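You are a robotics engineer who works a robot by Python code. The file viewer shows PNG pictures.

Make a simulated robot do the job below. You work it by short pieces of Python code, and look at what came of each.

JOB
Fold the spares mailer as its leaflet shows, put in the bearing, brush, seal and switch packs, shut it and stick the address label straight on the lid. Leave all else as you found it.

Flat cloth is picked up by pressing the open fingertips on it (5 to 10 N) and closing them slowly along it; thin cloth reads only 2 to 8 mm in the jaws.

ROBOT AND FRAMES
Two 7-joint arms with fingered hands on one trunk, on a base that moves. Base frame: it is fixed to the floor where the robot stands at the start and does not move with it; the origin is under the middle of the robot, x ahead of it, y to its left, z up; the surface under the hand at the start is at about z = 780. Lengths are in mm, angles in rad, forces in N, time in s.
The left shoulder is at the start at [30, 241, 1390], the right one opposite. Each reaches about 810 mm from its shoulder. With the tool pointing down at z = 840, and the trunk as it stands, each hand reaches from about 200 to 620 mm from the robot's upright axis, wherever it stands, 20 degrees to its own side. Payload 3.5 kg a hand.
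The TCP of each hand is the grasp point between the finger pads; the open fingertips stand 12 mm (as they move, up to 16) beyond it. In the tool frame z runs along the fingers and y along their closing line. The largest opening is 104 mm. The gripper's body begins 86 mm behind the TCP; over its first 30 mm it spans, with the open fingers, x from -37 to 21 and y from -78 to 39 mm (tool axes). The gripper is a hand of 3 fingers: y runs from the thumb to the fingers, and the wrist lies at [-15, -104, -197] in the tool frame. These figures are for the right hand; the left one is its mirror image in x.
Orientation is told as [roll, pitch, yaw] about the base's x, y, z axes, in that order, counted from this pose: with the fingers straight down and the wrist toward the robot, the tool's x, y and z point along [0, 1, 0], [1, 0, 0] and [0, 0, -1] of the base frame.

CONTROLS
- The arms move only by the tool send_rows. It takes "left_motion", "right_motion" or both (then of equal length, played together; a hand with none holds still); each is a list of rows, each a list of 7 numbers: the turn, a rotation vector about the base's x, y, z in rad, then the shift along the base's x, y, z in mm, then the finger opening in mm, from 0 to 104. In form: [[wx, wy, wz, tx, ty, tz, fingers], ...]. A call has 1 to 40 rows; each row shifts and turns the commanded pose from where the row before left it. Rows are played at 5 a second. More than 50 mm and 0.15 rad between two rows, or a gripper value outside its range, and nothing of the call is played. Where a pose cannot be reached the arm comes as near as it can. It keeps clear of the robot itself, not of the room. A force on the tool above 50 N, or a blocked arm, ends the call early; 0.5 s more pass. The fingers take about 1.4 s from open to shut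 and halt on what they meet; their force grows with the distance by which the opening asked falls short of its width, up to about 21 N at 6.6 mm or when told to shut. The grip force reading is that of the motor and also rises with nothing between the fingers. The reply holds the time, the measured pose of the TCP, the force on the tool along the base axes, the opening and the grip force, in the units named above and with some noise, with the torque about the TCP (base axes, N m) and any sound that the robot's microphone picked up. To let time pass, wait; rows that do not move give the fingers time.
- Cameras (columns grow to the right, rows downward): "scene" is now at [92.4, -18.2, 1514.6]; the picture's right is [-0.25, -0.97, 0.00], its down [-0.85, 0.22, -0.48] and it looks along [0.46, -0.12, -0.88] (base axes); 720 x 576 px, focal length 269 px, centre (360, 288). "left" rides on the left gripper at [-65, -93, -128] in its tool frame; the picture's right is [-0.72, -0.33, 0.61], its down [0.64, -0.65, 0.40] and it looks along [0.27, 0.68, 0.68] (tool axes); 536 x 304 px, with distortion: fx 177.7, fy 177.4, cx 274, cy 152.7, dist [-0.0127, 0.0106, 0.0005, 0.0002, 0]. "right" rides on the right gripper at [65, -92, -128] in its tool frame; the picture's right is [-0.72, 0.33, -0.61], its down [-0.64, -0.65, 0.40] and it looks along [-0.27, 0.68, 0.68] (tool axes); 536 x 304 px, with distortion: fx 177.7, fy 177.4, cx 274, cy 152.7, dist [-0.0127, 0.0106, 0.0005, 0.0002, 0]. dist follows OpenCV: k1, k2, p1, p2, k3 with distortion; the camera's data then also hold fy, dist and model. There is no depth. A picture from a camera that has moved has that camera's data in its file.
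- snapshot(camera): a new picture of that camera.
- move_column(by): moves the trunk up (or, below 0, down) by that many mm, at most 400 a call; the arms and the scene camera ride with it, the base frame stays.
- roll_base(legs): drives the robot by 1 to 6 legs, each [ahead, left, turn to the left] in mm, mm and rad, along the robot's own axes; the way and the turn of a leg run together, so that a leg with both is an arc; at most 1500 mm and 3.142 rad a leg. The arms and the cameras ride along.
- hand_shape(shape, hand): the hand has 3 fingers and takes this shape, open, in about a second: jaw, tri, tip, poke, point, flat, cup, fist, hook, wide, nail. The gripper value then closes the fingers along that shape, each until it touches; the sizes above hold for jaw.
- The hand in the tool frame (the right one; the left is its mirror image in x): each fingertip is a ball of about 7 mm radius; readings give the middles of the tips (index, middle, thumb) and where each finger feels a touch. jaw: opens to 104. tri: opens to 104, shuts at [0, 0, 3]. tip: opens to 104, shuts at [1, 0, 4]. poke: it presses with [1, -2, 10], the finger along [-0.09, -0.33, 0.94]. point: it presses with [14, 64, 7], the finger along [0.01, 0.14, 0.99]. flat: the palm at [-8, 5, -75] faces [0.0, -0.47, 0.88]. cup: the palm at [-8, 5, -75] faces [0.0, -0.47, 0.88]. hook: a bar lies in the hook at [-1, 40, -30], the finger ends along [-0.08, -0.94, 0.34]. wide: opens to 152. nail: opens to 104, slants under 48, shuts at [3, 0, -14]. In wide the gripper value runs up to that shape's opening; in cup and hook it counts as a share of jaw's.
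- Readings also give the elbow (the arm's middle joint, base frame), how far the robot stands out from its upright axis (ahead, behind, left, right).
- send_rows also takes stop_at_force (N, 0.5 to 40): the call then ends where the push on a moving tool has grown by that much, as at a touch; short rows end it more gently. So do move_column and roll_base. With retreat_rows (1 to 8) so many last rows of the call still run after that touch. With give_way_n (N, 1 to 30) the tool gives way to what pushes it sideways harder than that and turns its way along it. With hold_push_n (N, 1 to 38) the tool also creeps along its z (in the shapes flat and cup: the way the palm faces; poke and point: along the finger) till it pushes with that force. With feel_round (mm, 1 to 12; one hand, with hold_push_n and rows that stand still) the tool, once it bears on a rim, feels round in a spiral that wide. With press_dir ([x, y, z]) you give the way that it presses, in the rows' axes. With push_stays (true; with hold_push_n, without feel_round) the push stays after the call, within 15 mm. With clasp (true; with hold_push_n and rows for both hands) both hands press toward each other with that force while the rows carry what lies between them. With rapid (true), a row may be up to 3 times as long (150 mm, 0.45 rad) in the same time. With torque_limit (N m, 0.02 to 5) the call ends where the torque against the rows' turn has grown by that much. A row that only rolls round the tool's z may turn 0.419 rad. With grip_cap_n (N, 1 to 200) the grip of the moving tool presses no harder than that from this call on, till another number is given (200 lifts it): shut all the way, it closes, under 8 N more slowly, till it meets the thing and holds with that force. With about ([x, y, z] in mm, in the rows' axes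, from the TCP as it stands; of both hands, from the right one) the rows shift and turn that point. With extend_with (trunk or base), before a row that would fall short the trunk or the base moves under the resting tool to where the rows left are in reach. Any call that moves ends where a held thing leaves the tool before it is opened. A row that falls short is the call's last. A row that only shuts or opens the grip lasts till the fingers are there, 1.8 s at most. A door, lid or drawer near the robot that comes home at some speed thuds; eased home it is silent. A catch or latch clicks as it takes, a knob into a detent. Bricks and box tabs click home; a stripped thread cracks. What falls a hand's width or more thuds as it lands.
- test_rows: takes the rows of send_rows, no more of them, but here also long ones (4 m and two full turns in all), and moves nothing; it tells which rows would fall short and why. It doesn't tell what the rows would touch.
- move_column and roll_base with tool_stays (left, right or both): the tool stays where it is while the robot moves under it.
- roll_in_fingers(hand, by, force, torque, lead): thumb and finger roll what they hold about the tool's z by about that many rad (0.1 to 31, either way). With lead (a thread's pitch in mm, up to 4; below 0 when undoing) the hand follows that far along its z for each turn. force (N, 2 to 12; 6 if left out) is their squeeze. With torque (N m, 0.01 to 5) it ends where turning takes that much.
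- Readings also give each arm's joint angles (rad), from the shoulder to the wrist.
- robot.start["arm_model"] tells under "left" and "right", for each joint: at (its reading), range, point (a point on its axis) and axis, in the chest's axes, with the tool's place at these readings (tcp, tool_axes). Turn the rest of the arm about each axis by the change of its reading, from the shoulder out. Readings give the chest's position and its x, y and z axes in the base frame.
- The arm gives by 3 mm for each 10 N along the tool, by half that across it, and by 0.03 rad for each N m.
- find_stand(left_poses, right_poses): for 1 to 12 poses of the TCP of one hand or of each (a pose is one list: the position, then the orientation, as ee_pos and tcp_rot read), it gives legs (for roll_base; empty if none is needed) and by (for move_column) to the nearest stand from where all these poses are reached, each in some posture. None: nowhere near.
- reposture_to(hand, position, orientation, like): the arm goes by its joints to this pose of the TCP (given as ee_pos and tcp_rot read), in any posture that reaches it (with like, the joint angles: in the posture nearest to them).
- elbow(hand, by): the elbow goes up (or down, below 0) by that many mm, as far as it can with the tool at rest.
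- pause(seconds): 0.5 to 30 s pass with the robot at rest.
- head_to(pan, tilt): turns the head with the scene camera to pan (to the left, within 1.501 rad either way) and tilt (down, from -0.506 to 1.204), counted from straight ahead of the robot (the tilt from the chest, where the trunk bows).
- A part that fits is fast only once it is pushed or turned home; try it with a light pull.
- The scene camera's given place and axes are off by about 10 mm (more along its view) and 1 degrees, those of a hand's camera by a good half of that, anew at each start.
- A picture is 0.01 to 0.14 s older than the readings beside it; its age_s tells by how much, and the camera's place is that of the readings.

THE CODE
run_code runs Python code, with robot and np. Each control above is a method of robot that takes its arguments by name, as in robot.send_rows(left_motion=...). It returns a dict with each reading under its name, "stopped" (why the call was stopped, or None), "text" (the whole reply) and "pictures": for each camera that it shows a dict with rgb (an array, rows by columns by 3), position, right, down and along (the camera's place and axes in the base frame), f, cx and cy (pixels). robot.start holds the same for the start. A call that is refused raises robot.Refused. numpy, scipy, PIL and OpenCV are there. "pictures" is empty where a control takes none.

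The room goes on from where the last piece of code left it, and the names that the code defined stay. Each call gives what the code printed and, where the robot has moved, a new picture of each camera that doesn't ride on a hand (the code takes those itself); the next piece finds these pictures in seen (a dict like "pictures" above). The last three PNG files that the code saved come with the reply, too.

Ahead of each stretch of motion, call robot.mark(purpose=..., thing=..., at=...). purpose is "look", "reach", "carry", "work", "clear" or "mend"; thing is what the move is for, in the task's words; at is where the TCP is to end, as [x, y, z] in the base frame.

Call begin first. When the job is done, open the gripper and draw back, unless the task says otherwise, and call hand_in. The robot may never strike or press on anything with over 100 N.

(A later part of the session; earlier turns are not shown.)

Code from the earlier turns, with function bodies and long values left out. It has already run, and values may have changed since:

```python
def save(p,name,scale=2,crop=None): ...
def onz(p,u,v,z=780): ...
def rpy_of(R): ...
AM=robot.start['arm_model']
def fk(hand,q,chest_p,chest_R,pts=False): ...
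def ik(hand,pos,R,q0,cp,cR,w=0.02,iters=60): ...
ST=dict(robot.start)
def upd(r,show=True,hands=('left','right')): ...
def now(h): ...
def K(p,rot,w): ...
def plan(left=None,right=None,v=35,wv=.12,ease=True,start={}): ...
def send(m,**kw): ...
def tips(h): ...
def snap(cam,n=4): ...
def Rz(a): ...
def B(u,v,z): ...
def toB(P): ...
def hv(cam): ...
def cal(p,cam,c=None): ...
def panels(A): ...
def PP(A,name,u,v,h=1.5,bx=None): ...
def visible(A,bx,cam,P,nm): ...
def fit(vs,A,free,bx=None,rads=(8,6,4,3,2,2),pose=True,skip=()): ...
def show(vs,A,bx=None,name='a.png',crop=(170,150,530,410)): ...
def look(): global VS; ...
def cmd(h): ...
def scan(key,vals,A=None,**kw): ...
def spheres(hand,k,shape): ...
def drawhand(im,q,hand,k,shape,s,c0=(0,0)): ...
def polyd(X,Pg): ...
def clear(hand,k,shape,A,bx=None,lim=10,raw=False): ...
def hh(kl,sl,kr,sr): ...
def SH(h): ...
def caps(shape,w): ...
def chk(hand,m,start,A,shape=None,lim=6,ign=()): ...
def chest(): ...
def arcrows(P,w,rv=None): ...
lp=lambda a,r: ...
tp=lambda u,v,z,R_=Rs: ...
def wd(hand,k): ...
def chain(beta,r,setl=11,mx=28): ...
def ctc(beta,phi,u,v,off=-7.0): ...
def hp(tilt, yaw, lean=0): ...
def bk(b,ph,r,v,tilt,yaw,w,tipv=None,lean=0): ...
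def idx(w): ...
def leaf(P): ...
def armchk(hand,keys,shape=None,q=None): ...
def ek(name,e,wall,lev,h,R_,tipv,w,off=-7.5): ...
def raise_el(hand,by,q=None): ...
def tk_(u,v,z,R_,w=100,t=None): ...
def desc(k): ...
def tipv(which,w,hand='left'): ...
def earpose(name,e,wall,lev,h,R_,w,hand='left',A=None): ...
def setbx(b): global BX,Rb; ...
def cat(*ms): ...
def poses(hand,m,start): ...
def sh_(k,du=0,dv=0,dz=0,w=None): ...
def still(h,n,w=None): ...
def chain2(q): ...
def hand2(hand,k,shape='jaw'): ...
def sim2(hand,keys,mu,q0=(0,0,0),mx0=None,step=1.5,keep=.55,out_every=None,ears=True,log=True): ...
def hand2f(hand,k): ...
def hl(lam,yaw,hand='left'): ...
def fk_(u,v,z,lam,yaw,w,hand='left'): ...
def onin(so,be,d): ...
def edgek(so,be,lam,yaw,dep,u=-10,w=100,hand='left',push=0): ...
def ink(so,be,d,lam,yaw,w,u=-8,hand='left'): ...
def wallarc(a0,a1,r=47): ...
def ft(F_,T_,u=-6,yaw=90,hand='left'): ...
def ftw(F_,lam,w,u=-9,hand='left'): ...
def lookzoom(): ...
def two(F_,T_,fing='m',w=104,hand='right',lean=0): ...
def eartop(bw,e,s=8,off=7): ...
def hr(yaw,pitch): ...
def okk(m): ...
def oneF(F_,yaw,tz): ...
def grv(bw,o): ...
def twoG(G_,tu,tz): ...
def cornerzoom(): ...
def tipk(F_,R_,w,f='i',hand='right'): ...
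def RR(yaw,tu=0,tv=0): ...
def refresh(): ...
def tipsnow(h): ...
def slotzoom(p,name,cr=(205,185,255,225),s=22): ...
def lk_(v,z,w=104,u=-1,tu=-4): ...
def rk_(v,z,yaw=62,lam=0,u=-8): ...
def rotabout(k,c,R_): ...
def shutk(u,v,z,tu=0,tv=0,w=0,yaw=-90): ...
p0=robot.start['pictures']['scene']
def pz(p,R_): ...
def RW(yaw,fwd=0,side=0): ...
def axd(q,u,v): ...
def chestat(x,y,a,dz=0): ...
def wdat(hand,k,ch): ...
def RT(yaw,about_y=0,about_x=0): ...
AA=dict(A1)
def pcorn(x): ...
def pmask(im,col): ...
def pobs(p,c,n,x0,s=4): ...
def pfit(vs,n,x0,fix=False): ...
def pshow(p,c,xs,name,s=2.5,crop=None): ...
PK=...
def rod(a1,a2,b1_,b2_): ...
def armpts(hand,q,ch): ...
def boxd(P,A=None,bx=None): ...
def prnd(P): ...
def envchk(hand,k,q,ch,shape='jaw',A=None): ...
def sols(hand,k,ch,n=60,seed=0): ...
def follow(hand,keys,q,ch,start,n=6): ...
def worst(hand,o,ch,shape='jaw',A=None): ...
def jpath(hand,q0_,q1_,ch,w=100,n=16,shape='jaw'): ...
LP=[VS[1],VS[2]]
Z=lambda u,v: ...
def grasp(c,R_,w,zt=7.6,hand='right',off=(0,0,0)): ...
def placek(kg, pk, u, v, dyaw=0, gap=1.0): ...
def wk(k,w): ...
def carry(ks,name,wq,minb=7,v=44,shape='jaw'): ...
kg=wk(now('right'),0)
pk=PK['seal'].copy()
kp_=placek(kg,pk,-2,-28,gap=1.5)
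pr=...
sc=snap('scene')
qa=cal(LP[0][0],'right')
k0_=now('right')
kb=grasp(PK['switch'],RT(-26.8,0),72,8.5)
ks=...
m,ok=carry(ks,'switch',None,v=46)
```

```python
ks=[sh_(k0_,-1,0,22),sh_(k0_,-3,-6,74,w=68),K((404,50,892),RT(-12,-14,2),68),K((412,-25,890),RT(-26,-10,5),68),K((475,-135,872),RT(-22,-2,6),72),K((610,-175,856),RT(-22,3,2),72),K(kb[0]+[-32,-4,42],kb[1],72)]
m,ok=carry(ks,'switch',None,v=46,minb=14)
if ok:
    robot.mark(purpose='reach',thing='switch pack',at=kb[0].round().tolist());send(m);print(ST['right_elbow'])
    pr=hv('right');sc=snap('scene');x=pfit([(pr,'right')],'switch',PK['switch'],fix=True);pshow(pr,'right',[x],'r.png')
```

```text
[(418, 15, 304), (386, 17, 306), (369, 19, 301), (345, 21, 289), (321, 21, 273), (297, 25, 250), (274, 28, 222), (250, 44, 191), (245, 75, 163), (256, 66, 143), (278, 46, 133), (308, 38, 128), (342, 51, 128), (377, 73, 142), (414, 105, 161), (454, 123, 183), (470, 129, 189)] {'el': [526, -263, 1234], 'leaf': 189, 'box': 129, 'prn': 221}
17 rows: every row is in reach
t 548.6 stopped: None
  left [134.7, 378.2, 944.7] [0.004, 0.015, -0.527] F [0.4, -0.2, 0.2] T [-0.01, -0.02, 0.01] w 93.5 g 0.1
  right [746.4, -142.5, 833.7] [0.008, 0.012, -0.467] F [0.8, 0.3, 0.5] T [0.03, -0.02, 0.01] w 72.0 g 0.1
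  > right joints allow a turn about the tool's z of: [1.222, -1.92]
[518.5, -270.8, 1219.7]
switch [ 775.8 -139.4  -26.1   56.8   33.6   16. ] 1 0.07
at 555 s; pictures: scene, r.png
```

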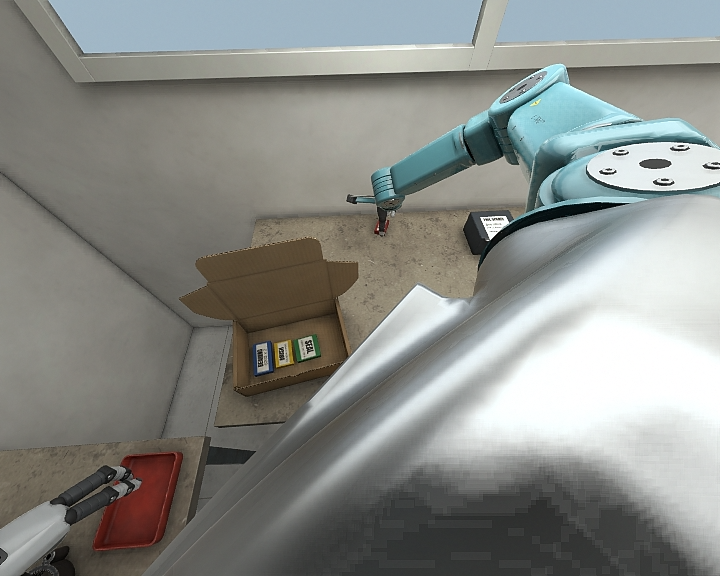

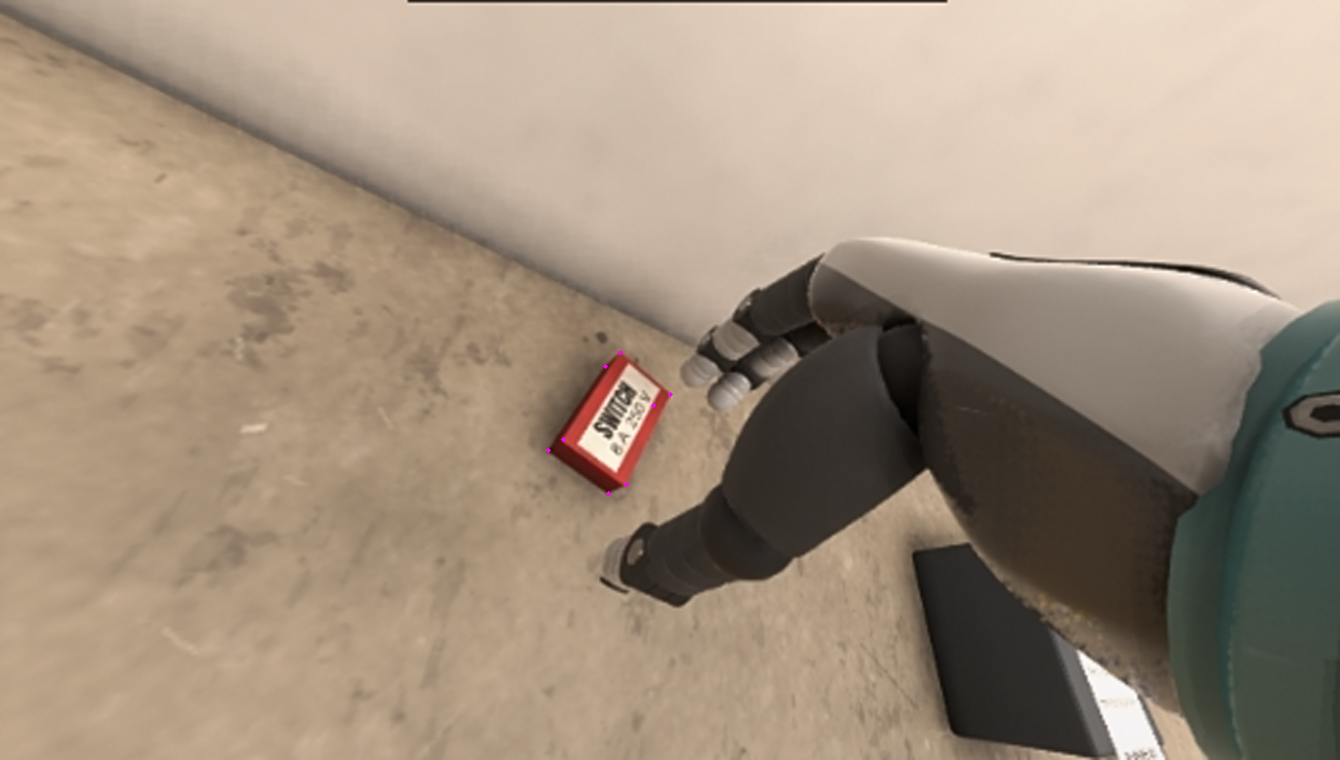

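```python
PK['switch']=x
A1,b1=fit([(sc,'scene')],AA,['lid','fw'],rads=(4,3,2))
xs=pfit([(sc,'scene')],'seal',np.r_[B(-2,-28,0)[:2],5.6,55,55,11.5,784],fix=True);print((np.r_[xs[:2],784]-b1['c'])@Rz(b1['yaw']))
kb=grasp(x,RT(x[2],0),74,8.8)
ks=[K(kb[0]+[-8,1,30],kb[1],74),K(kb[0]+[0,0,18],kb[1],74),K(kb[0]+[0,0,7],kb[1],74),kb]
m,ok=carry(ks,'switch',None,v=15)
if ok:
    robot.mark(purpose='reach',thing='switch pack',at=kb[0].round().tolist());send(m)
    send({'right_motion':[[0,0,0,0,0,0,0]]},grip_cap_n=12);print(tips('right').round(1))
    if 45<ST['right_width']<58:
        kg=wk(now('right'),0);kp_=placek(kg,x,-2,-79,gap=1.2);print(clear('right',wk(kp_,68),'jaw',AA,lim=15))
        ks=[K(kg[0]+[-6,0,24],kg[1],0),K((730,-150,838),RT(-25,1),0),K((610,-178,858),RT(-22,3,2),0),K((478,-135,874),RT(-22,0,6),0),K((418,-30,888),RT(-20,0,6),0),K((409,45,884),RT(-2,0,3),0),sh_(kp_,0,0,62),sh_(kp_,0,0,18),kp_]
        m,ok=carry(ks,'switch',52)
        if ok:
            robot.mark(purpose='carry',thing='switch pack',at=kp_[0].round().tolist());send(m)
            robot.mark(purpose='clear',thing='switch pack',at=kp_[0].round().tolist())
            send({'right_motion':[[0,0,0,0,0,0,70]]});print(ST['right_elbow'])
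    pr=hv('right');save(pr,'r.png',2.5)
```

```text
fit [403.85 144.65 781.  ] 0.0953 {'lid': 1.3, 'fw': 86.9} [446] 0.5
seal [403.6 119.    7.   55.   55.   11.5 784. ] 1 0.21
[ -2.72 -25.53   3.  ]
[(480, 137, 174), (491, 143, 176), (502, 148, 178), (511, 150, 178), (518, 148, 177), (520, 146, 177)] {'el': [526, -232, 1190], 'leaf': 177, 'box': 146, 'prn': 230}
6 rows: every row is in reach
t 558.7 stopped: None
  left [134.8, 378.2, 944.6] [0.004, 0.015, -0.527] F [-0.8, 0.1, -0.5] T [0.01, 0.01, -0.02] w 93.5 g 0.1
  right [776.0, -139.5, 795.9] [0.003, 0.001, -0.458] F [-0.3, 0.2, 0.4] T [0.01, 0.0, -0.02] w 73.9 g 0.1
  > right joints allow a turn about the tool's z of: [0.873, -1.571]
t 560.5 stopped: None
  left [134.7, 378.2, 944.6] [0.004, 0.015, -0.527] F [0.8, 0.4, 0.2] T [0.01, -0.02, 0.0] w 93.5 g 0.1
  right [776.0, -139.6, 796.1] [0.003, 0.001, -0.458] F [-0.4, -0.2, 0.5] T [-0.02, -0.02, 0.01] w 55.1 g 12.4
  > left_mean force: [0.15, -0.07, -0.14]
  > right_mean force: [-0.24, 0.04, -0.07]
  > right_touch: [[6.6, 26.9, 4.2], [-10.9, 27.0, 4.0], [0.0, -31.5, 3.9]]
  > right joints allow a turn about the tool's z of: [0.873, -1.571]
[[ 807.8 -148.3  792.5]
 [ 801.  -163.4  791.9]
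 [ 742.2 -123.1  793.2]]
{'base': (5.2, [-11, 41, 4]), 'bw': (12.4, [-13, 56, -37]), 'beR': (14.6, [-13, 51, -48]), 'spR': (11.6, [-13, 46, -59]), 'siR': (11.4, [-13, 49, -53]), 'table': (8.2, [-11, 41, 4])}
[(502, 147, 179), (461, 127, 169), (422, 111, 156), (385, 80, 141), (351, 58, 127), (318, 45, 124), (286, 47, 127), (261, 62, 133), (244, 82, 140), (236, 59, 165), (242, 33, 193), (254, 25, 216), (268, 16, 236), (280, 13, 251), (302, 16, 258), (335, 11, 252), (348, 5, 251)] {'el': [508, -94, 1140], 'leaf': 251, 'box': 5, 'prn': 374}
17 rows: every row is in reach
t 565.5 stopped: None
  left [134.8, 378.2, 944.8] [0.004, 0.015, -0.527] F [0.1, 0.1, -0.6] T [-0.04, -0.01, 0.05] w 93.5 g 0.0
  right [410.0, 67.1, 798.0] [0.0, -0.001, 0.102] F [0.7, 0.1, -0.2] T [-0.04, 0.0, 0.0] w 51.3 g 12.1
  > right_touch: [[6.6, 28.0, 4.2], [-10.7, 26.9, 4.1], [-0.5, -31.0, 3.3]]
  > right joints allow a turn about the tool's z of: [0.873, -6.283]
t 567.1 stopped: None
  left [134.7, 378.2, 944.6] [0.004, 0.015, -0.527] F [0.7, -0.5, -0.4] T [0.01, 0.02, 0.06] w 93.5 g 0.0
  right [410.1, 66.8, 798.4] [0.0, -0.001, 0.102] F [0.3, 0.4, 0.0] T [-0.03, 0.0, -0.01] w 70.5 g 0.0
  > left_mean force: [-0.03, 0.05, -0.09]
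  > right_mean force: [0.17, -0.28, -0.21]
  > right joints allow a turn about the tool's z of: [0.873, -6.283]
[504.1, -111.2, 1126.3]
at 570 s; pictures: scene, r.png
```

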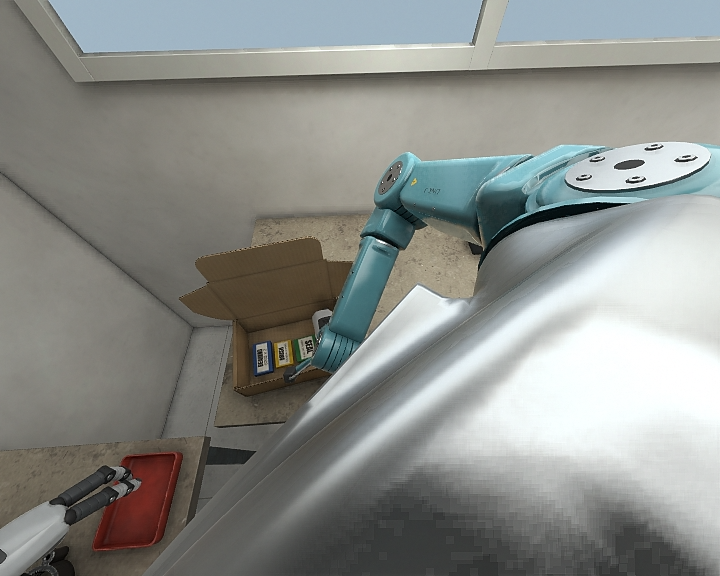

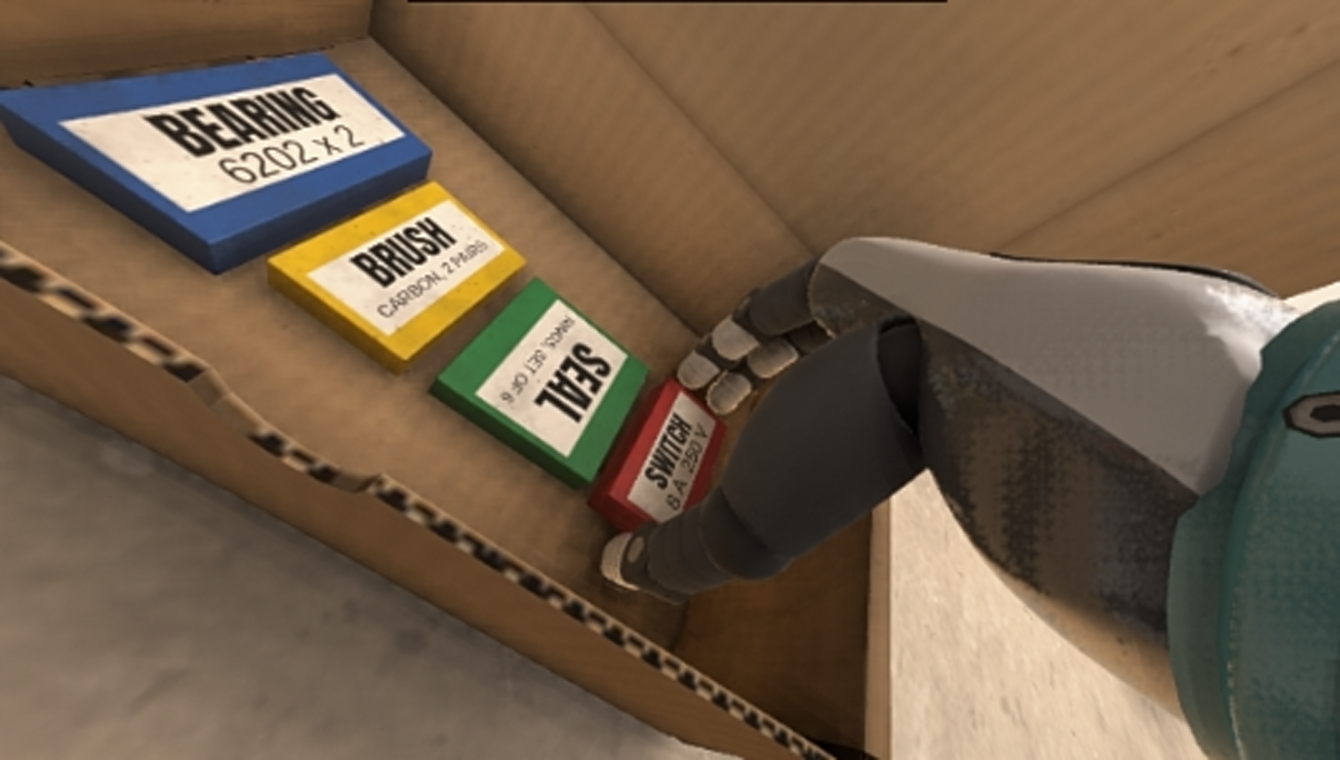

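```python
setbx(dict(c=np.array([403.6,144.6,781.]),yaw=0.096))
k0_=now('right')
ks=[sh_(k0_,-1,0,22),sh_(k0_,-4,4,70,w=74),K(B(-18,-66,112),RR(18,-8),100)]
m,ok=carry(ks,'x',None,v=34)
if ok:
    robot.mark(purpose='clear',thing='switch pack',at=ks[-1][0].round().tolist());send(m,grip_cap_n=200)
    robot.mark(purpose='reach',thing='tuck flap of the lid',at=ks[-1][0].round().tolist())
    r=upd(robot.roll_base(legs=[[-88,82,-0.485]],tool_stays='right'))
    print(ST['robot x, y, heading'],ST['right_joint angles'],ST['right_elbow'],ST['left_elbow'])
    r=upd(robot.head_to(pan=-0.05,tilt=1.0),show=False)
    VS=look();A1,b1=fit(VS,AA,['fw','bw','lid','tk','dfL','dfR'],rads=(6,4,3,2));show(VS,A1,b1,crop=(220,170,500,380))
```

```text
[(336, 12, 237), (311, 14, 242), (294, 15, 248), (281, 19, 256), (272, 21, 263), (270, 19, 266)] {'el': [520, -83, 1167], 'leaf': 266, 'box': 19, 'prn': 397}
6 rows: every row is in reach
t 574.5 stopped: None
  left [134.7, 378.2, 944.6] [0.004, 0.015, -0.527] F [-0.1, -0.1, -0.5] T [-0.04, 0.03, 0.0] w 93.5 g 0.0
  right [391.8, 76.1, 892.7] [-0.044, -0.136, 0.414] F [0.2, 0.8, -0.2] T [0.02, 0.02, -0.02] w 95.9 g 0.2
  > right joints allow a turn about the tool's z of: [0.524, -1.745]
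t 579.4 stopped: None
  left [183.7, 334.3, 943.5] [0.004, 0.016, -1.004] F [-0.3, 0.1, -1.0] T [-0.01, 0.01, -0.02] w 93.5 g 0.1
  right [391.6, 77.9, 892.6] [-0.044, -0.134, 0.414] F [-1.0, -0.1, -0.1] T [-0.01, 0.02, 0.03] w 95.9 g 0.1
[-58.5, 30.5, 0.216] [1.511, 0.349, -2.166, 1.937, 0.326, -1.211, 1.916] [338.4, -206.0, 1225.7] [-75.6, 574.7, 1225.4]
fit [402.65 144.39 781.  ] 0.0934 {'fw': 86.5, 'bw': 88.3, 'lid': 1.8, 'tk': 1.4, 'dfL': -1.4, 'dfR': -1.1} [338, 300, 395] 0.74
at 590 s; pictures: scene, left.png, right.png, scene.png
```

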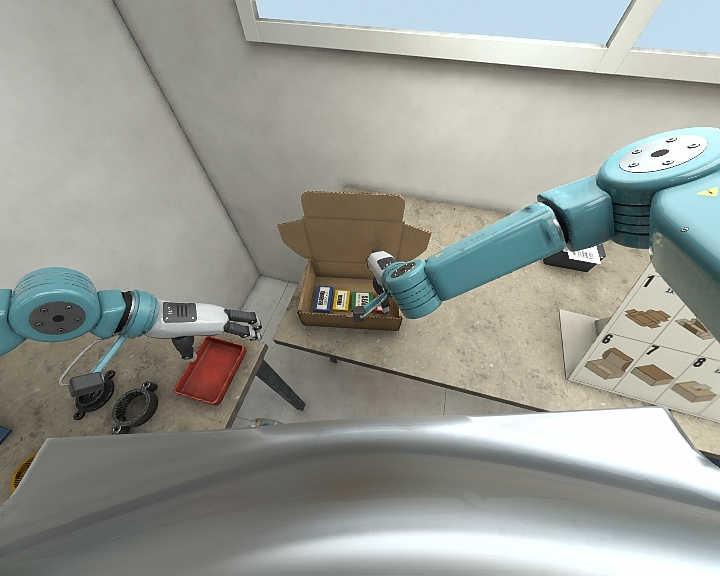

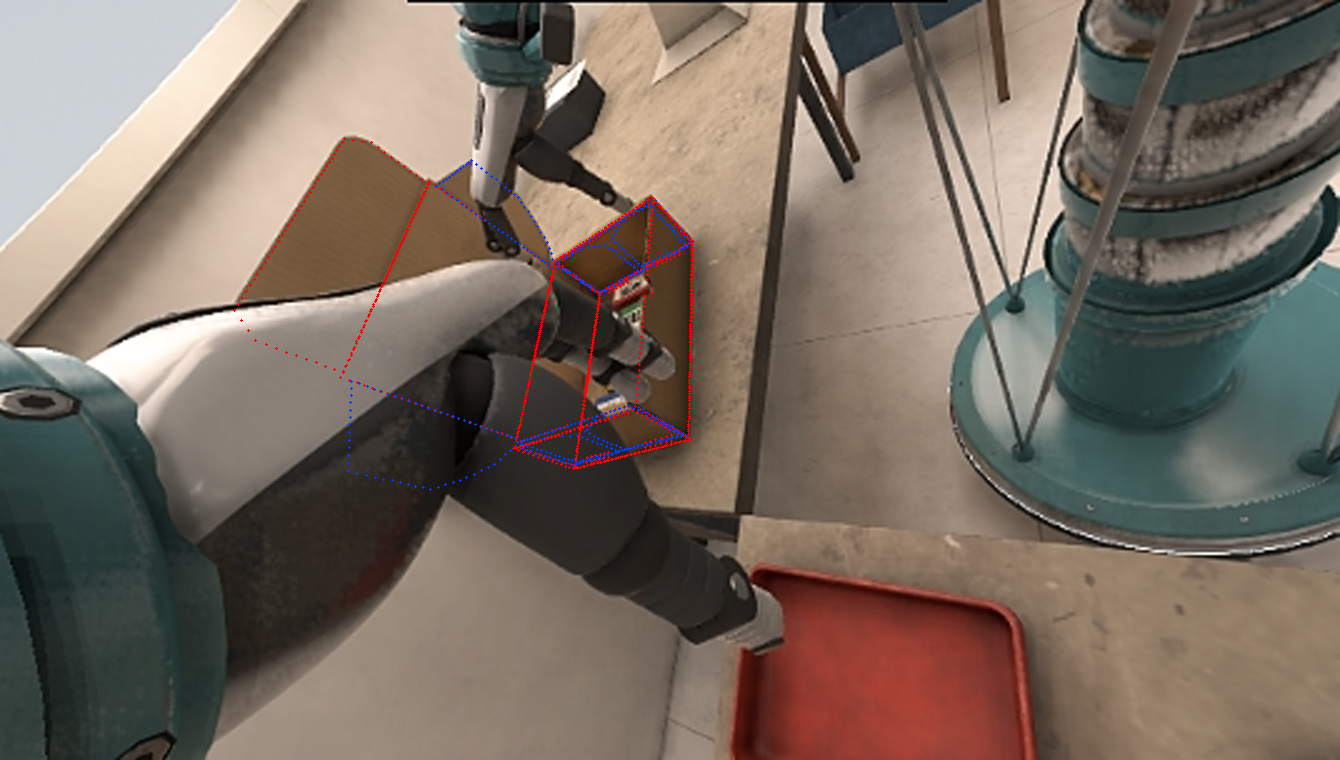

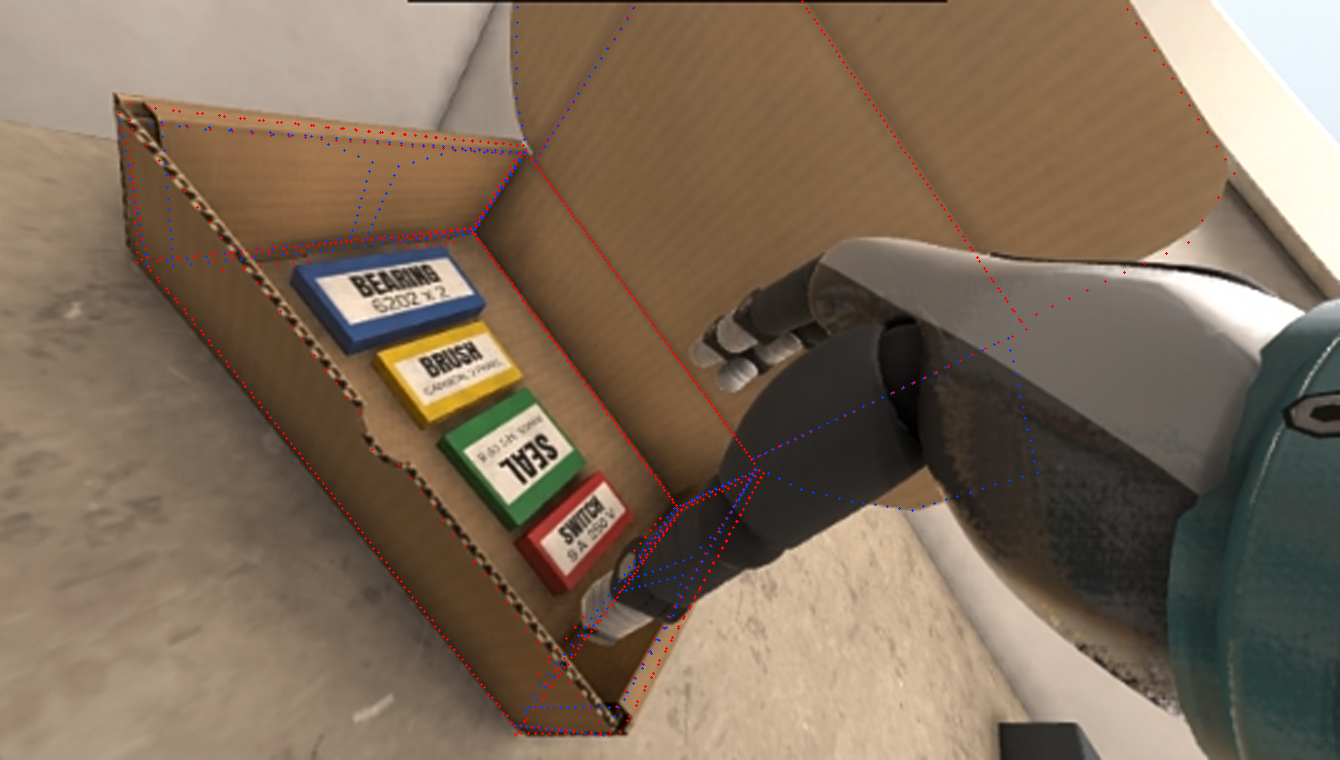

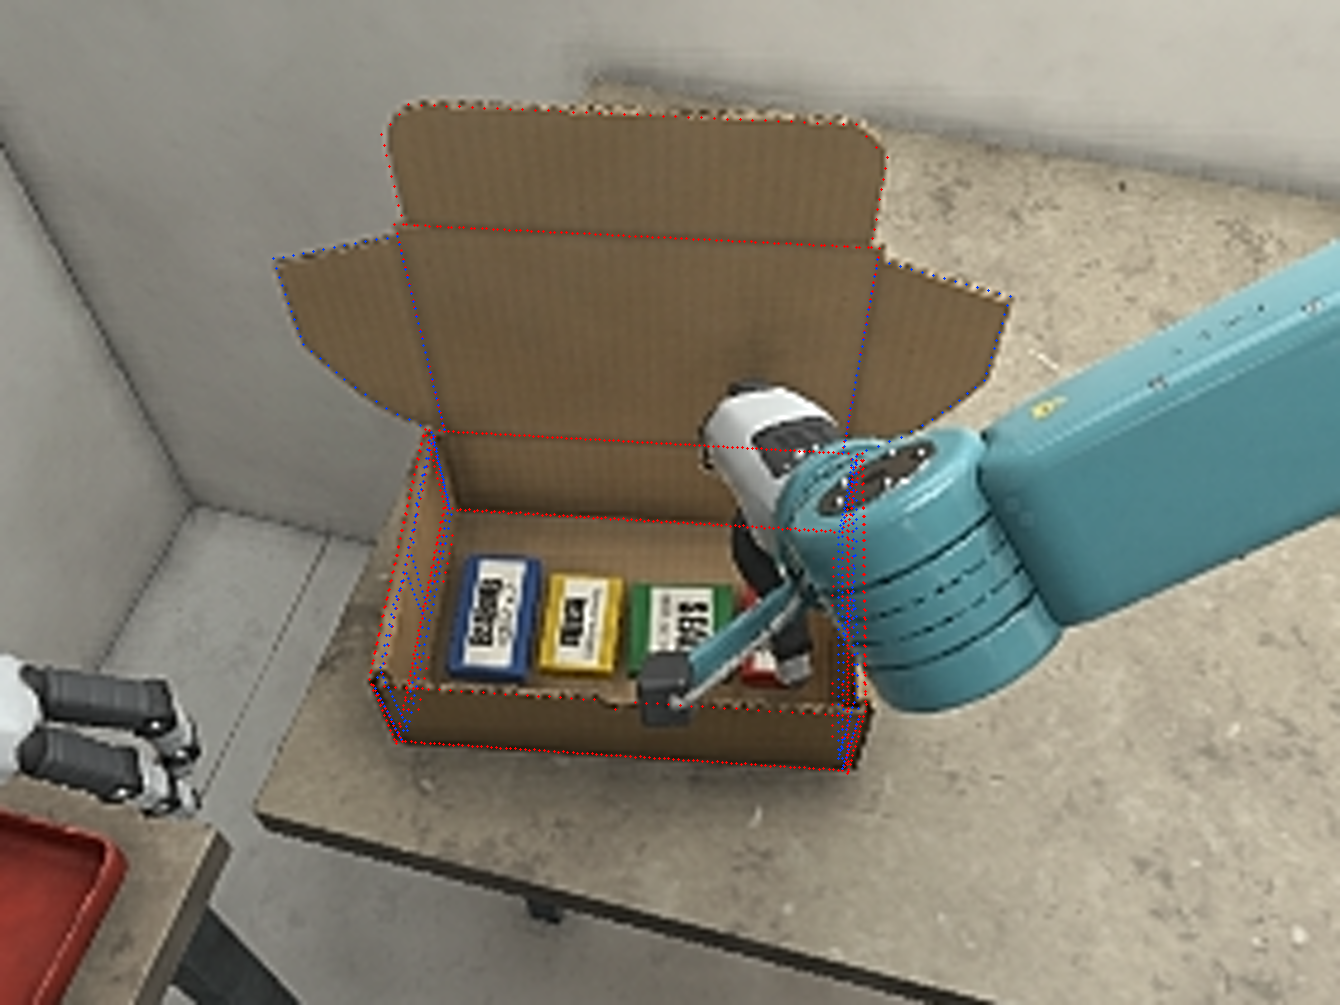

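```python
setbx(dict(c=np.array([403.0,144.4,781.]),yaw=0.0945));AA=dict(A1,bw=88.5,lid=1.5,fw=86.8)
def HC(A): return toB(PP(A,'bw',149.2,0))[[0,2]]
def d2(a): return np.array([np.cos(np.radians(a)),np.sin(np.radians(a))])
def tuckk(tau,th=0,dl=3,pitch=80,v=0,ov=18):
    H=HC(AA);C=H+149.8*d2(90+th);a=90+th+tau;n=d2(a-90);ax=d2(pitch-90);up=d2(pitch)
    if th+tau<=pitch+2: F=C+67*d2(a)+(1.5*n if tau>8 else 0)+ov*ax+(7.4+1.0)*up
    else: F=C+(67-ov)*d2(a)+8.5*n
    F=F+dl*(H-F)/np.linalg.norm(H-F)
    return tipk((F[0],v,F[1]),RR(90,-pitch),104,'i','right')
def flapk(hand,al,th,dl=2.5,lam=20,pitch=75,zc=186,ov=27):
    s=1 if hand=='left' else -1;nm='dfL' if s>0 else 'dfR';R_=RR(-90*s,-pitch,lam*s);A_=dict(AA,lid=90-AA['bw']+th,**{nm:al})
    r_=149.2+zc-74.4
    if al<=90-lam:
        E=PP(A_,nm,r_,173.1*s,0);pt=np.array([12.5*s,71.5,4-ov]);k=K(E-R_@pt,R_,104)
    else:
        A0=dict(AA,lid=90-AA['bw'],**{nm:90-lam});k0=flapk(hand,90-lam,0,0,lam,pitch,zc,ov);pt=np.array([12*s,64,-6.]);c=k0[0]+R_@pt
        loc=np.linalg.inv(panels(A0)[nm][0])@np.r_[toB(c),1];k=K(B(*(panels(A_)[nm][0]@loc)[:3])-R_@pt,R_,104)
    for it in range(4):
        d=clear(hand,k,'jaw',A_,lim=99)[nm][0];k=sh_(k,0,-s*(d+dl),0)
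    return k
ch=chest();qn=np.array(ST['right_joint angles'])
kt=[tuckk(t,0,dl) for t,dl in[(0,2.5),(8,3),(18,4),(32,4),(48,4),(65,4),(82,4),(96,4),(110,4)]]
for k in kt: print(desc(k),wd('right',k))
for h in('left','right'):
    for al,th in[(0,0),(30,2),(70,0),(93,0),(93,25),(93,52)]:
        k=flapk(h,al,th);A_=dict(AA,lid=90-AA['bw']+th,tk=57,dfL=al,dfR=al);print(h,al,th,desc(k)[0],wd(h,k),[toB(k[0]+k[1]@tipv(f,104,h)).round().tolist() for f in 'im'],clear(h,k,'jaw',A_,lim=14))
```

```text
([94.8, -59.0, 300.3], [-80.0, -0.0, 90.0], 104.0) 358.7
([85.5, -59.0, 299.2], [-80.0, -0.0, 90.0], 104.0) 351.6
([75.7, -59.0, 296.0], [-80.0, -0.0, 90.0], 104.0) 345.1
([61.0, -59.0, 289.5], [-80.0, -0.0, 90.0], 104.0) 336.5
([46.8, -59.0, 277.8], [-80.0, -0.0, 90.0], 104.0) 331.5
([35.8, -59.0, 261.6], [-80.0, -0.0, 90.0], 104.0) 332.3
([29.9, -59.0, 242.8], [-80.0, -0.0, 90.0], 104.0) 339.4
([27.4, -59.0, 230.2], [-80.0, -0.0, 90.0], 104.0) 345.6
([28.2, -59.0, 218.1], [-80.0, -0.0, 90.0], 104.0) 353.9
left 0 0 [121.0, 230.8, 162.0] 561.2 [[103.0, 174.0, 161.0], [108.0, 174.0, 177.0]] {'dfL': (-2.5, [12, 64, -26])}
left 30 2 [85.0, 222.3, 160.8] 531.3 [[67.0, 166.0, 159.0], [72.0, 166.0, 176.0]] {'dfL': (-2.5, [12, 64, -26])}
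left 70 0 [60.1, 189.5, 162.0] 499.8 [[42.0, 133.0, 161.0], [47.0, 133.0, 177.0]] {'dfL': (-2.5, [12, 64, -11])}
left 93 0 [53.8, 170.2, 162.0] 488.6 [[36.0, 114.0, 161.0], [41.0, 113.0, 177.0]] {'dfL': (-2.5, [11, 59, 4])}
left 93 25 [13.4, 170.1, 131.8] 478.5 [[-5.0, 113.0, 130.0], [0.0, 113.0, 147.0]] {'dfL': (-2.5, [11, 59, 4])}
left 93 52 [-11.6, 169.9, 83.4] 496.2 [[-29.0, 113.0, 82.0], [-25.0, 113.0, 98.0]] {'fw': (12.6, [-8, 58, -37]), 'feL': (2.1, [-6, 59, 3]), 'soL': (1.1, [-6, 59, 3]), 'spL': (-1.9, [-6, 59, 3]), 'siL': (-1.9, [-6, 59, 3]), 'dfL': (-2.5, [11, 59, 4])}
right 0 0 [121.0, -230.8, 162.0] 479.1 [[103.0, -174.0, 161.0], [108.0, -174.0, 177.0]] {'dfR': (-2.5, [-12, 64, -26])}
right 30 2 [85.0, -222.3, 160.8] 450.7 [[67.0, -166.0, 159.0], [72.0, -166.0, 176.0]] {'dfR': (-2.5, [-12, 64, -26])}
right 70 0 [60.1, -189.5, 162.0] 426.1 [[42.0, -133.0, 161.0], [47.0, -133.0, 177.0]] {'dfR': (-2.5, [-12, 64, -11])}
right 93 0 [53.8, -170.2, 162.0] 419.4 [[36.0, -114.0, 161.0], [41.0, -113.0, 177.0]] {'dfR': (-2.5, [-11, 59, 4])}
right 93 25 [13.4, -170.1, 131.8] 413.5 [[-5.0, -113.0, 130.0], [0.0, -113.0, 147.0]] {'dfR': (-2.5, [-11, 59, 4])}
right 93 52 [-11.6, -169.9, 83.4] 437.3 [[-29.0, -113.0, 82.0], [-25.0, -113.0, 98.0]] {'fw': (12.6, [8, 58, -37]), 'feR': (2.1, [6, 59, 3]), 'soR': (1.1, [6, 59, 3]), 'spR': (-1.9, [6, 59, 3]), 'siR': (-1.9, [6, 59, 3]), 'dfR': (-2.5, [-11, 59, 4])}
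at 590 s; pictures: none, as the robot has not moved
```

```python
kr=[K(B(0,-66,200),RR(50,-35),104),K(B(35,-62,292),RR(80,-70),104),sh_(kt[0],-24,0,17),sh_(kt[0],-2,0,12),sh_(kt[0],0,0,5)]
kls=sh_(flapk('left',0,0,pitch=86,zc=188),-6,26,0)
kl=[K((330,400,955),RR(-82,-40,10),104),sh_(kls,-45,8,0),kls]
m=plan(left=kl,right=kr,v=36,wv=.13)
chk('right',m,now('right'),AA,'jaw',lim=8);chk('left',m,now('left'),AA,'jaw',lim=15)
m=cat(m,plan(right=[kt[0]],v=3,start={'right':kr[-1]},ease=False))
mt=plan(right=kt[1:],v=9,start={'right':kt[0]});okk(cat(m,mt));print(wd('left',kls))
if okk(m):
    robot.mark(purpose='reach',thing='tuck flap of the lid',at=kt[0][0].round().tolist());send(m)
    VS=[(robot.snapshot(camera=c)['pictures'][c],c) for c in('left','right','scene')]
    A1,b1=fit(VS,AA,['lid','tk','dfL','dfR'],rads=(4,3,2));show(VS,A1,b1,crop=(220,140,500,350));print(toB(tips('right')).round(1),ST['right_elbow'],ST['left_elbow'])
```

```text
row 15 right {'tk': (1.3, [7, 60, -18])}
33 rows: left hand would fall short: row 14, 15, 16 (row 14: joint 7 at its end (1 is at the shoulder); short by 16.0 mm and 0.087 rad; another posture of the arm reaches the last pose; with extend_with the robot looks for a place from which the rows are in reach)
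573.5
18 rows: left hand would fall short: row 14, 15, 16 (row 14: joint 7 at its end (1 is at the shoulder); short by 16.0 mm and 0.087 rad; another posture of the arm reaches the last pose; with extend_with the robot looks for a place from which the rows are in reach)
at 593 s; pictures: scene
```

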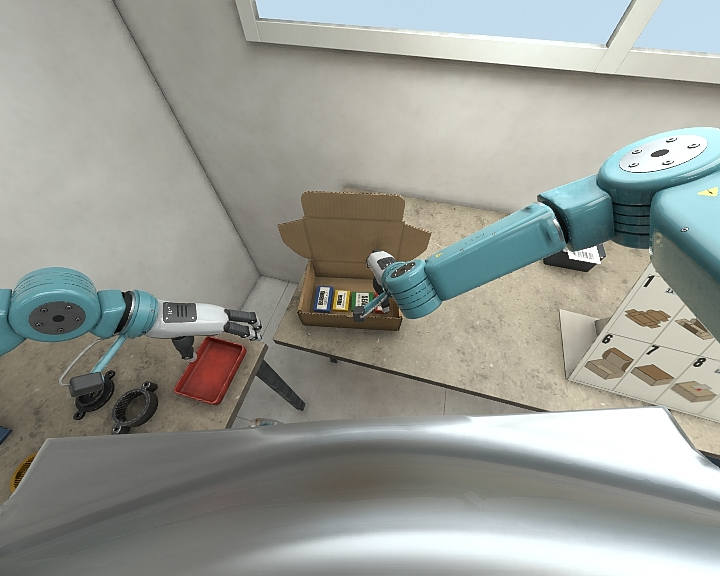

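```python
ql=np.array(ST['left_joint angles']);print(ql,AM['left']['range'])
def flapseq(h,lam=20,pitch=84): return [flapk(h,al,th,dl,lam,pitch,188) for al,th,dl in[(0,0,2),(30,2,3),(70,0,3),(93,0,2.5),(93,25,2.5),(93,48,2.5)]]
fl=flapseq('left')
for k,q,e in follow('left',kl+fl,ql,ch,now('left'),n=2): print(k[0].round(),q.round(2),round(e,1),fk('left',q,*ch,True)[2][3].round())
S_=sols('left',kls,ch,40)
for q in sorted(S_,key=lambda q:q[4])[::4]:
    o=follow('left',fl,q,ch,kls,n=2);print(q.round(2),fk('left',q,*ch,True)[2][3].round(),'->',o[-1][1].round(2),round(max(e for _,_,e in o),1))
o=follow('right',kr+kt+[sh_(flapk('right',0,0),-40,-30,30)]+flapseq('right'),qn,ch,now('right'),n=3)
for k,q,e in o[2::3]: print('R',k[0].round(),q.round(2),round(e,1),envchk('right',k,q,ch))
```

```text
[ 0.63  1.41 -1.06  2.31  1.4  -0.72 -0.46] [[-1.15192, 2.96706], [-0.40143, 2.56563], [-2.56563, 2.56563], [0.03491, 2.51327], [-2.86234, 2.86234], [-2.00713, 2.00713], [-3.00197, 3.00197]]
[257. 367. 949.] [ 0.61  1.39 -1.03  2.1   1.76 -0.51 -1.2 ] 0.0 [ -75.  576. 1222.]
[330. 400. 955.] [ 0.5   1.23 -0.83  1.77  2.31 -0.61 -2.15] 0.0 [ -57.  565. 1180.]
[391. 408. 954.] [ 0.41  0.97 -0.62  1.49  2.45 -0.77 -2.79] 0.0 [ -34.  532. 1116.]
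[451. 415. 953.] [ 0.36  0.03  0.59  1.2   1.32 -1.69 -2.79] 112.9 [ 36. 326. 999.]
[474. 413. 953.] [ 0.39  0.06  0.54  1.14  1.32 -1.62 -2.79] 117.5 [  43.  336. 1003.]
[497. 411. 953.] [ 0.42  0.09  0.49  1.07  1.32 -1.55 -2.79] 123.7 [  51.  346. 1009.]
[501. 399. 953.] [ 0.43  0.09  0.45  1.08  1.32 -1.52 -2.79] 117.6 [  53.  345. 1009.]
[505. 386. 952.] [ 0.44  0.09  0.42  1.08  1.32 -1.49 -2.79] 111.2 [  56.  345. 1010.]
[487. 380. 951.] [ 0.39  0.06  0.45  1.15  1.32 -1.53 -2.79] 105.1 [  47.  334. 1004.]
[470. 374. 951.] [ 0.35  0.03  0.47  1.22  1.32 -1.57 -2.79] 98.7 [ 37. 323. 999.]
[459. 356. 951.] [ 0.31 -0.01  0.46  1.29  1.32 -1.57 -2.79] 90.4 [ 29. 310. 994.]
[448. 338. 952.] [ 0.29 -0.04  0.45  1.38  1.3  -1.56 -2.79] 74.0 [ 24. 299. 992.]
[446. 329. 952.] [ 0.29 -0.05  0.44  1.41  1.3  -1.55 -2.79] 64.7 [ 24. 296. 992.]
[444. 319. 952.] [ 0.28 -0.06  0.42  1.45  1.29 -1.53 -2.79] 56.8 [ 23. 293. 991.]
[423. 317. 937.] [ 0.17 -0.09  0.43  1.47  1.31 -1.56 -2.79] 82.8 [ -8. 277. 983.]
[401. 315. 921.] [ 0.06 -0.11  0.43  1.51  1.34 -1.58 -2.79] 104.9 [-38. 264. 980.]
[389. 314. 901.] [-0.02 -0.12  0.43  1.51  1.35 -1.58 -2.79] 127.8 [-60. 255. 979.]
[377. 313. 880.] [-0.1  -0.14  0.43  1.51  1.36 -1.59 -2.79] 150.4 [-82. 245. 981.]
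[ 1.16  0.59 -1.96  0.56 -2.56 -1.26  2.49] [ 130.  471. 1147.] -> [ 0.96  0.84 -1.89  1.29 -2.46 -0.91  1.99] 0.2
[ 0.77  0.38 -0.12  0.56 -1.17  1.39 -0.23] [ 110.  430. 1084.] -> [ 0.14  0.35 -0.08  1.29 -1.17  1.15 -0.14] 0.2
[ 0.85  0.54 -0.79  0.56 -0.51  1.25 -0.36] [ 106.  457. 1104.] -> [ 0.31  0.7  -0.71  1.29 -0.45  0.85 -0.47] 0.2
[ 1.28  0.18  2.49  0.56  2.37  1.72 -0.7 ] [ 181.  407. 1154.] -> [ 1.28 -0.11  2.54  1.28  2.37  1.98 -1.2 ] 0.9
R [409.  79. 981.] [ 1.76  0.39 -2.37  2.17 -0.09 -1.22  1.66] 0.0 {'el': [342, -221, 1294], 'leaf': 256, 'box': 29, 'prn': 482}
R [ 444.   86. 1073.] [ 1.96  0.32 -2.51  2.22 -0.33 -1.3   1.17] 0.0 {'el': [335, -206, 1350], 'leaf': 303, 'box': 28, 'prn': 491}
R [ 479.   92. 1098.] [ 2.02  0.3  -2.53  2.13 -0.35 -1.22  1.01] 0.0 {'el': [331, -202, 1366], 'leaf': 313, 'box': 12, 'prn': 474}
R [ 501.   94. 1093.] [ 2.    0.3  -2.53  2.05 -0.37 -1.15  1.04] 0.1 {'el': [333, -202, 1361], 'leaf': 308, 'box': 8, 'prn': 463}
R [ 503.   95. 1086.] [ 1.98  0.3  -2.53  2.03 -0.39 -1.15  1.04] 0.0 {'el': [334, -201, 1355], 'leaf': 304, 'box': 1, 'prn': 459}
R [ 503.   95. 1081.] [ 1.96  0.3  -2.54  2.02 -0.39 -1.15  1.04] 0.0 {'el': [335, -200, 1351], 'leaf': 301, 'box': -4, 'prn': 457}
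R [ 494.   94. 1080.] [ 1.96  0.3  -2.54  2.05 -0.39 -1.19  1.03] 0.0 {'el': [336, -199, 1350], 'leaf': 301, 'box': -4, 'prn': 461}
R [ 484.   93. 1077.] [ 1.95  0.29 -2.54  2.08 -0.39 -1.22  1.01] 0.0 {'el': [336, -198, 1347], 'leaf': 301, 'box': -7, 'prn': 464}
R [ 469.   91. 1070.] [ 1.93  0.29 -2.54  2.11 -0.39 -1.28  0.99] 0.1 {'el': [338, -196, 1340], 'leaf': 298, 'box': 4, 'prn': 468}
R [ 455.   90. 1059.] [ 1.88  0.28 -2.54  2.13 -0.41 -1.33  0.97] 0.1 {'el': [340, -193, 1327], 'leaf': 292, 'box': 15, 'prn': 471}
R [ 444.   89. 1043.] [ 1.82  0.27 -2.54  2.13 -0.44 -1.38  0.95] 0.1 {'el': [342, -191, 1309], 'leaf': 282, 'box': 27, 'prn': 471}
R [ 438.   88. 1024.] [ 1.75  0.27 -2.54  2.1  -0.47 -1.4   0.93] 0.1 {'el': [344, -189, 1289], 'leaf': 269, 'box': 33, 'prn': 469}
R [ 436.   88. 1011.] [ 1.71  0.27 -2.54  2.07 -0.5  -1.41  0.93] 0.0 {'el': [344, -189, 1276], 'leaf': 260, 'box': 36, 'prn': 467}
R [437.  88. 999.] [ 1.67  0.27 -2.54  2.04 -0.52 -1.4   0.93] 0.0 {'el': [343, -188, 1264], 'leaf': 252, 'box': 36, 'prn': 464}
R [ 508. -108.  973.] [ 1.62  1.02 -2.5   1.64 -1.96 -0.82  1.95] 0.2 {'el': [263, -395, 1254], 'leaf': 54, 'box': 26, 'prn': 218}
R [548. -74. 952.] [ 1.43  0.82 -2.38  1.37 -1.88 -0.95  1.84] 0.0 {'el': [291, -347, 1213], 'leaf': 68, 'box': -2, 'prn': 198}
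R [512. -68. 951.] [ 1.42  0.89 -2.37  1.54 -1.84 -0.92  1.69] 0.0 {'el': [280, -364, 1215], 'leaf': 79, 'box': -2, 'prn': 226}
R [484. -38. 952.] [ 1.39  0.88 -2.33  1.67 -1.74 -0.87  1.52] 0.0 {'el': [279, -363, 1209], 'leaf': 106, 'box': 22, 'prn': 267}
R [476. -20. 952.] [ 1.37  0.86 -2.3   1.7  -1.68 -0.85  1.44] 0.1 {'el': [282, -357, 1204], 'leaf': 117, 'box': 28, 'prn': 286}
R [434. -24. 921.] [ 1.26  0.86 -2.31  1.73 -1.68 -0.92  1.33] 0.0 {'el': [272, -358, 1182], 'leaf': 122, 'box': 52, 'prn': 311}
R [409. -26. 880.] [ 1.13  0.79 -2.32  1.63 -1.69 -1.02  1.31] 0.0 {'el': [267, -345, 1152], 'leaf': 121, 'box': 11, 'prn': 328}
at 593 s; pictures: none, as the robot has not moved
```

```python
kls=sh_(fl[0],-14,24,0);print(wd('left',kls))
for g in[[0.77,0.38,-0.12,0.56,-1.17,1.39,-0.23],[0.85,0.6,-0.9,0.6,-0.4,1.2,-0.36],[1.0,0.7,-1.5,0.6,0.2,1.2,-0.5]]:
    qg,e1,_=ik('left',kls[0],kls[1],g,*ch);o=jpath('left',ql,qg,ch,104)
    print(qg.round(2),round(e1,1),worst('left',o,ch)[:2],[k[0].round().tolist() for k,_,_ in o[::2]],round(min((spheres('left',k,'jaw')[0][:,2]-spheres('left',k,'jaw')[1]).min() for k,_,_ in o)))
```

```text
565.4
[ 0.7   0.4  -0.12  0.69 -1.17  1.35 -0.14] 0.0 ({'leaf': 662, 'box': 17, 'prn': 754}, [94, 432, 1072]) [[184.0, 333.0, 944.0], [331.0, 382.0, 981.0], [433.0, 430.0, 1052.0], [488.0, 468.0, 1122.0], [512.0, 491.0, 1163.0], [521.0, 498.0, 1163.0], [525.0, 489.0, 1120.0], [518.0, 461.0, 1044.0], [489.0, 409.0, 952.0]] 873
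[ 0.84  0.61 -0.91  0.69 -0.4   1.17 -0.33] 0.0 ({'leaf': 662, 'box': 17, 'prn': 754}, [91, 472, 1105]) [[184.0, 333.0, 944.0], [296.0, 377.0, 947.0], [383.0, 421.0, 969.0], [445.0, 455.0, 998.0], [485.0, 474.0, 1022.0], [506.0, 475.0, 1031.0], [514.0, 462.0, 1022.0], [509.0, 438.0, 994.0], [489.0, 409.0, 952.0]] 873
[ 1.03  0.67 -1.52  0.69  0.17  1.15 -0.53] 0.1 ({'leaf': 662, 'box': 17, 'prn': 754}, [104, 486, 1136]) [[184.0, 333.0, 944.0], [274.0, 368.0, 930.0], [348.0, 404.0, 926.0], [406.0, 435.0, 931.0], [449.0, 453.0, 939.0], [478.0, 457.0, 949.0], [493.0, 448.0, 955.0], [497.0, 430.0, 956.0], [489.0, 409.0, 952.0]] 872
at 593 s; pictures: none, as the robot has not moved
```

```python
qg,e1,_=ik('left',kls[0],kls[1],[0.96,0.66,-1.3,0.69,0,1.15,-0.46],*ch)
robot.mark(purpose='reach',thing='left dust flap of the lid',at=kls[0].round().tolist())
upd(robot.reposture_to(hand='left',position=kls[0].tolist(),orientation=list(map(float,rpy_of(kls[1]))),like=qg.round(3).tolist()));print(ST['left_joint angles'],ST['left_elbow'])
m=plan(right=kr,v=36,wv=.13)
m=cat(m,plan(right=[kt[0]],v=3,start={'right':kr[-1]},ease=False))
if okk(m):
    robot.mark(purpose='reach',thing='tuck flap of the lid',at=kt[0][0].round().tolist());send(m)
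    VS=[(robot.snapshot(camera=c)['pictures'][c],c) for c in('left','right','scene')]
    A1,b1=fit(VS,AA,['lid','tk','dfL','dfR'],rads=(4,3,2));show(VS,A1,b1,crop=(220,140,500,350));print(toB(tips('right')).round(1),ST['right_elbow'],ST['left_elbow'])
```

```text
t 596.7 stopped: None
  left [488.2, 409.4, 952.3] [1.471, -0.035, -1.822] F [-0.3, 0.1, -0.3] T [0.0, 0.03, -0.01] w 93.6 g 0.1
  right [391.9, 76.7, 892.8] [-0.044, -0.134, 0.414] F [-0.7, 0.8, 0.7] T [0.0, -0.01, -0.03] w 95.9 g 0.0
[0.951, 0.663, -1.285, 0.693, -0.042, 1.141, -0.452] [96.8, 487.0, 1128.5]
18 rows: every row is in reach
t 601.7 stopped: None
  left [488.7, 409.1, 952.0] [1.473, -0.035, -1.823] F [-0.5, -0.7, -0.4] T [0.04, 0.04, 0.0] w 93.6 g 0.0
  right [503.0, 97.0, 1081.2] [-1.4, -0.004, 1.67] F [0.1, 1.6, 0.9] T [0.06, 0.01, 0.0] w 101.1 g 0.1
  > right_touch: [[12.9, 49.1, -14.3], -, -]
  > right joints allow a turn about the tool's z of: [3.491, -3.491]
fit [402.42 143.59 781.  ] 0.0939 {'lid': 2.5, 'tk': -3.5, 'dfL': -1.4, 'dfR': -2.2} [226, 133, 471] 0.76
[[  97.1   -0.7  294.4]
 [ 100.2    2.1  310.3]
 [  96.9 -116.9  300.4]] [336.5, -260.0, 1283.0] [102.0, 482.0, 1124.7]
at 604 s; pictures: scene, left.png, right.png, scene.png
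```

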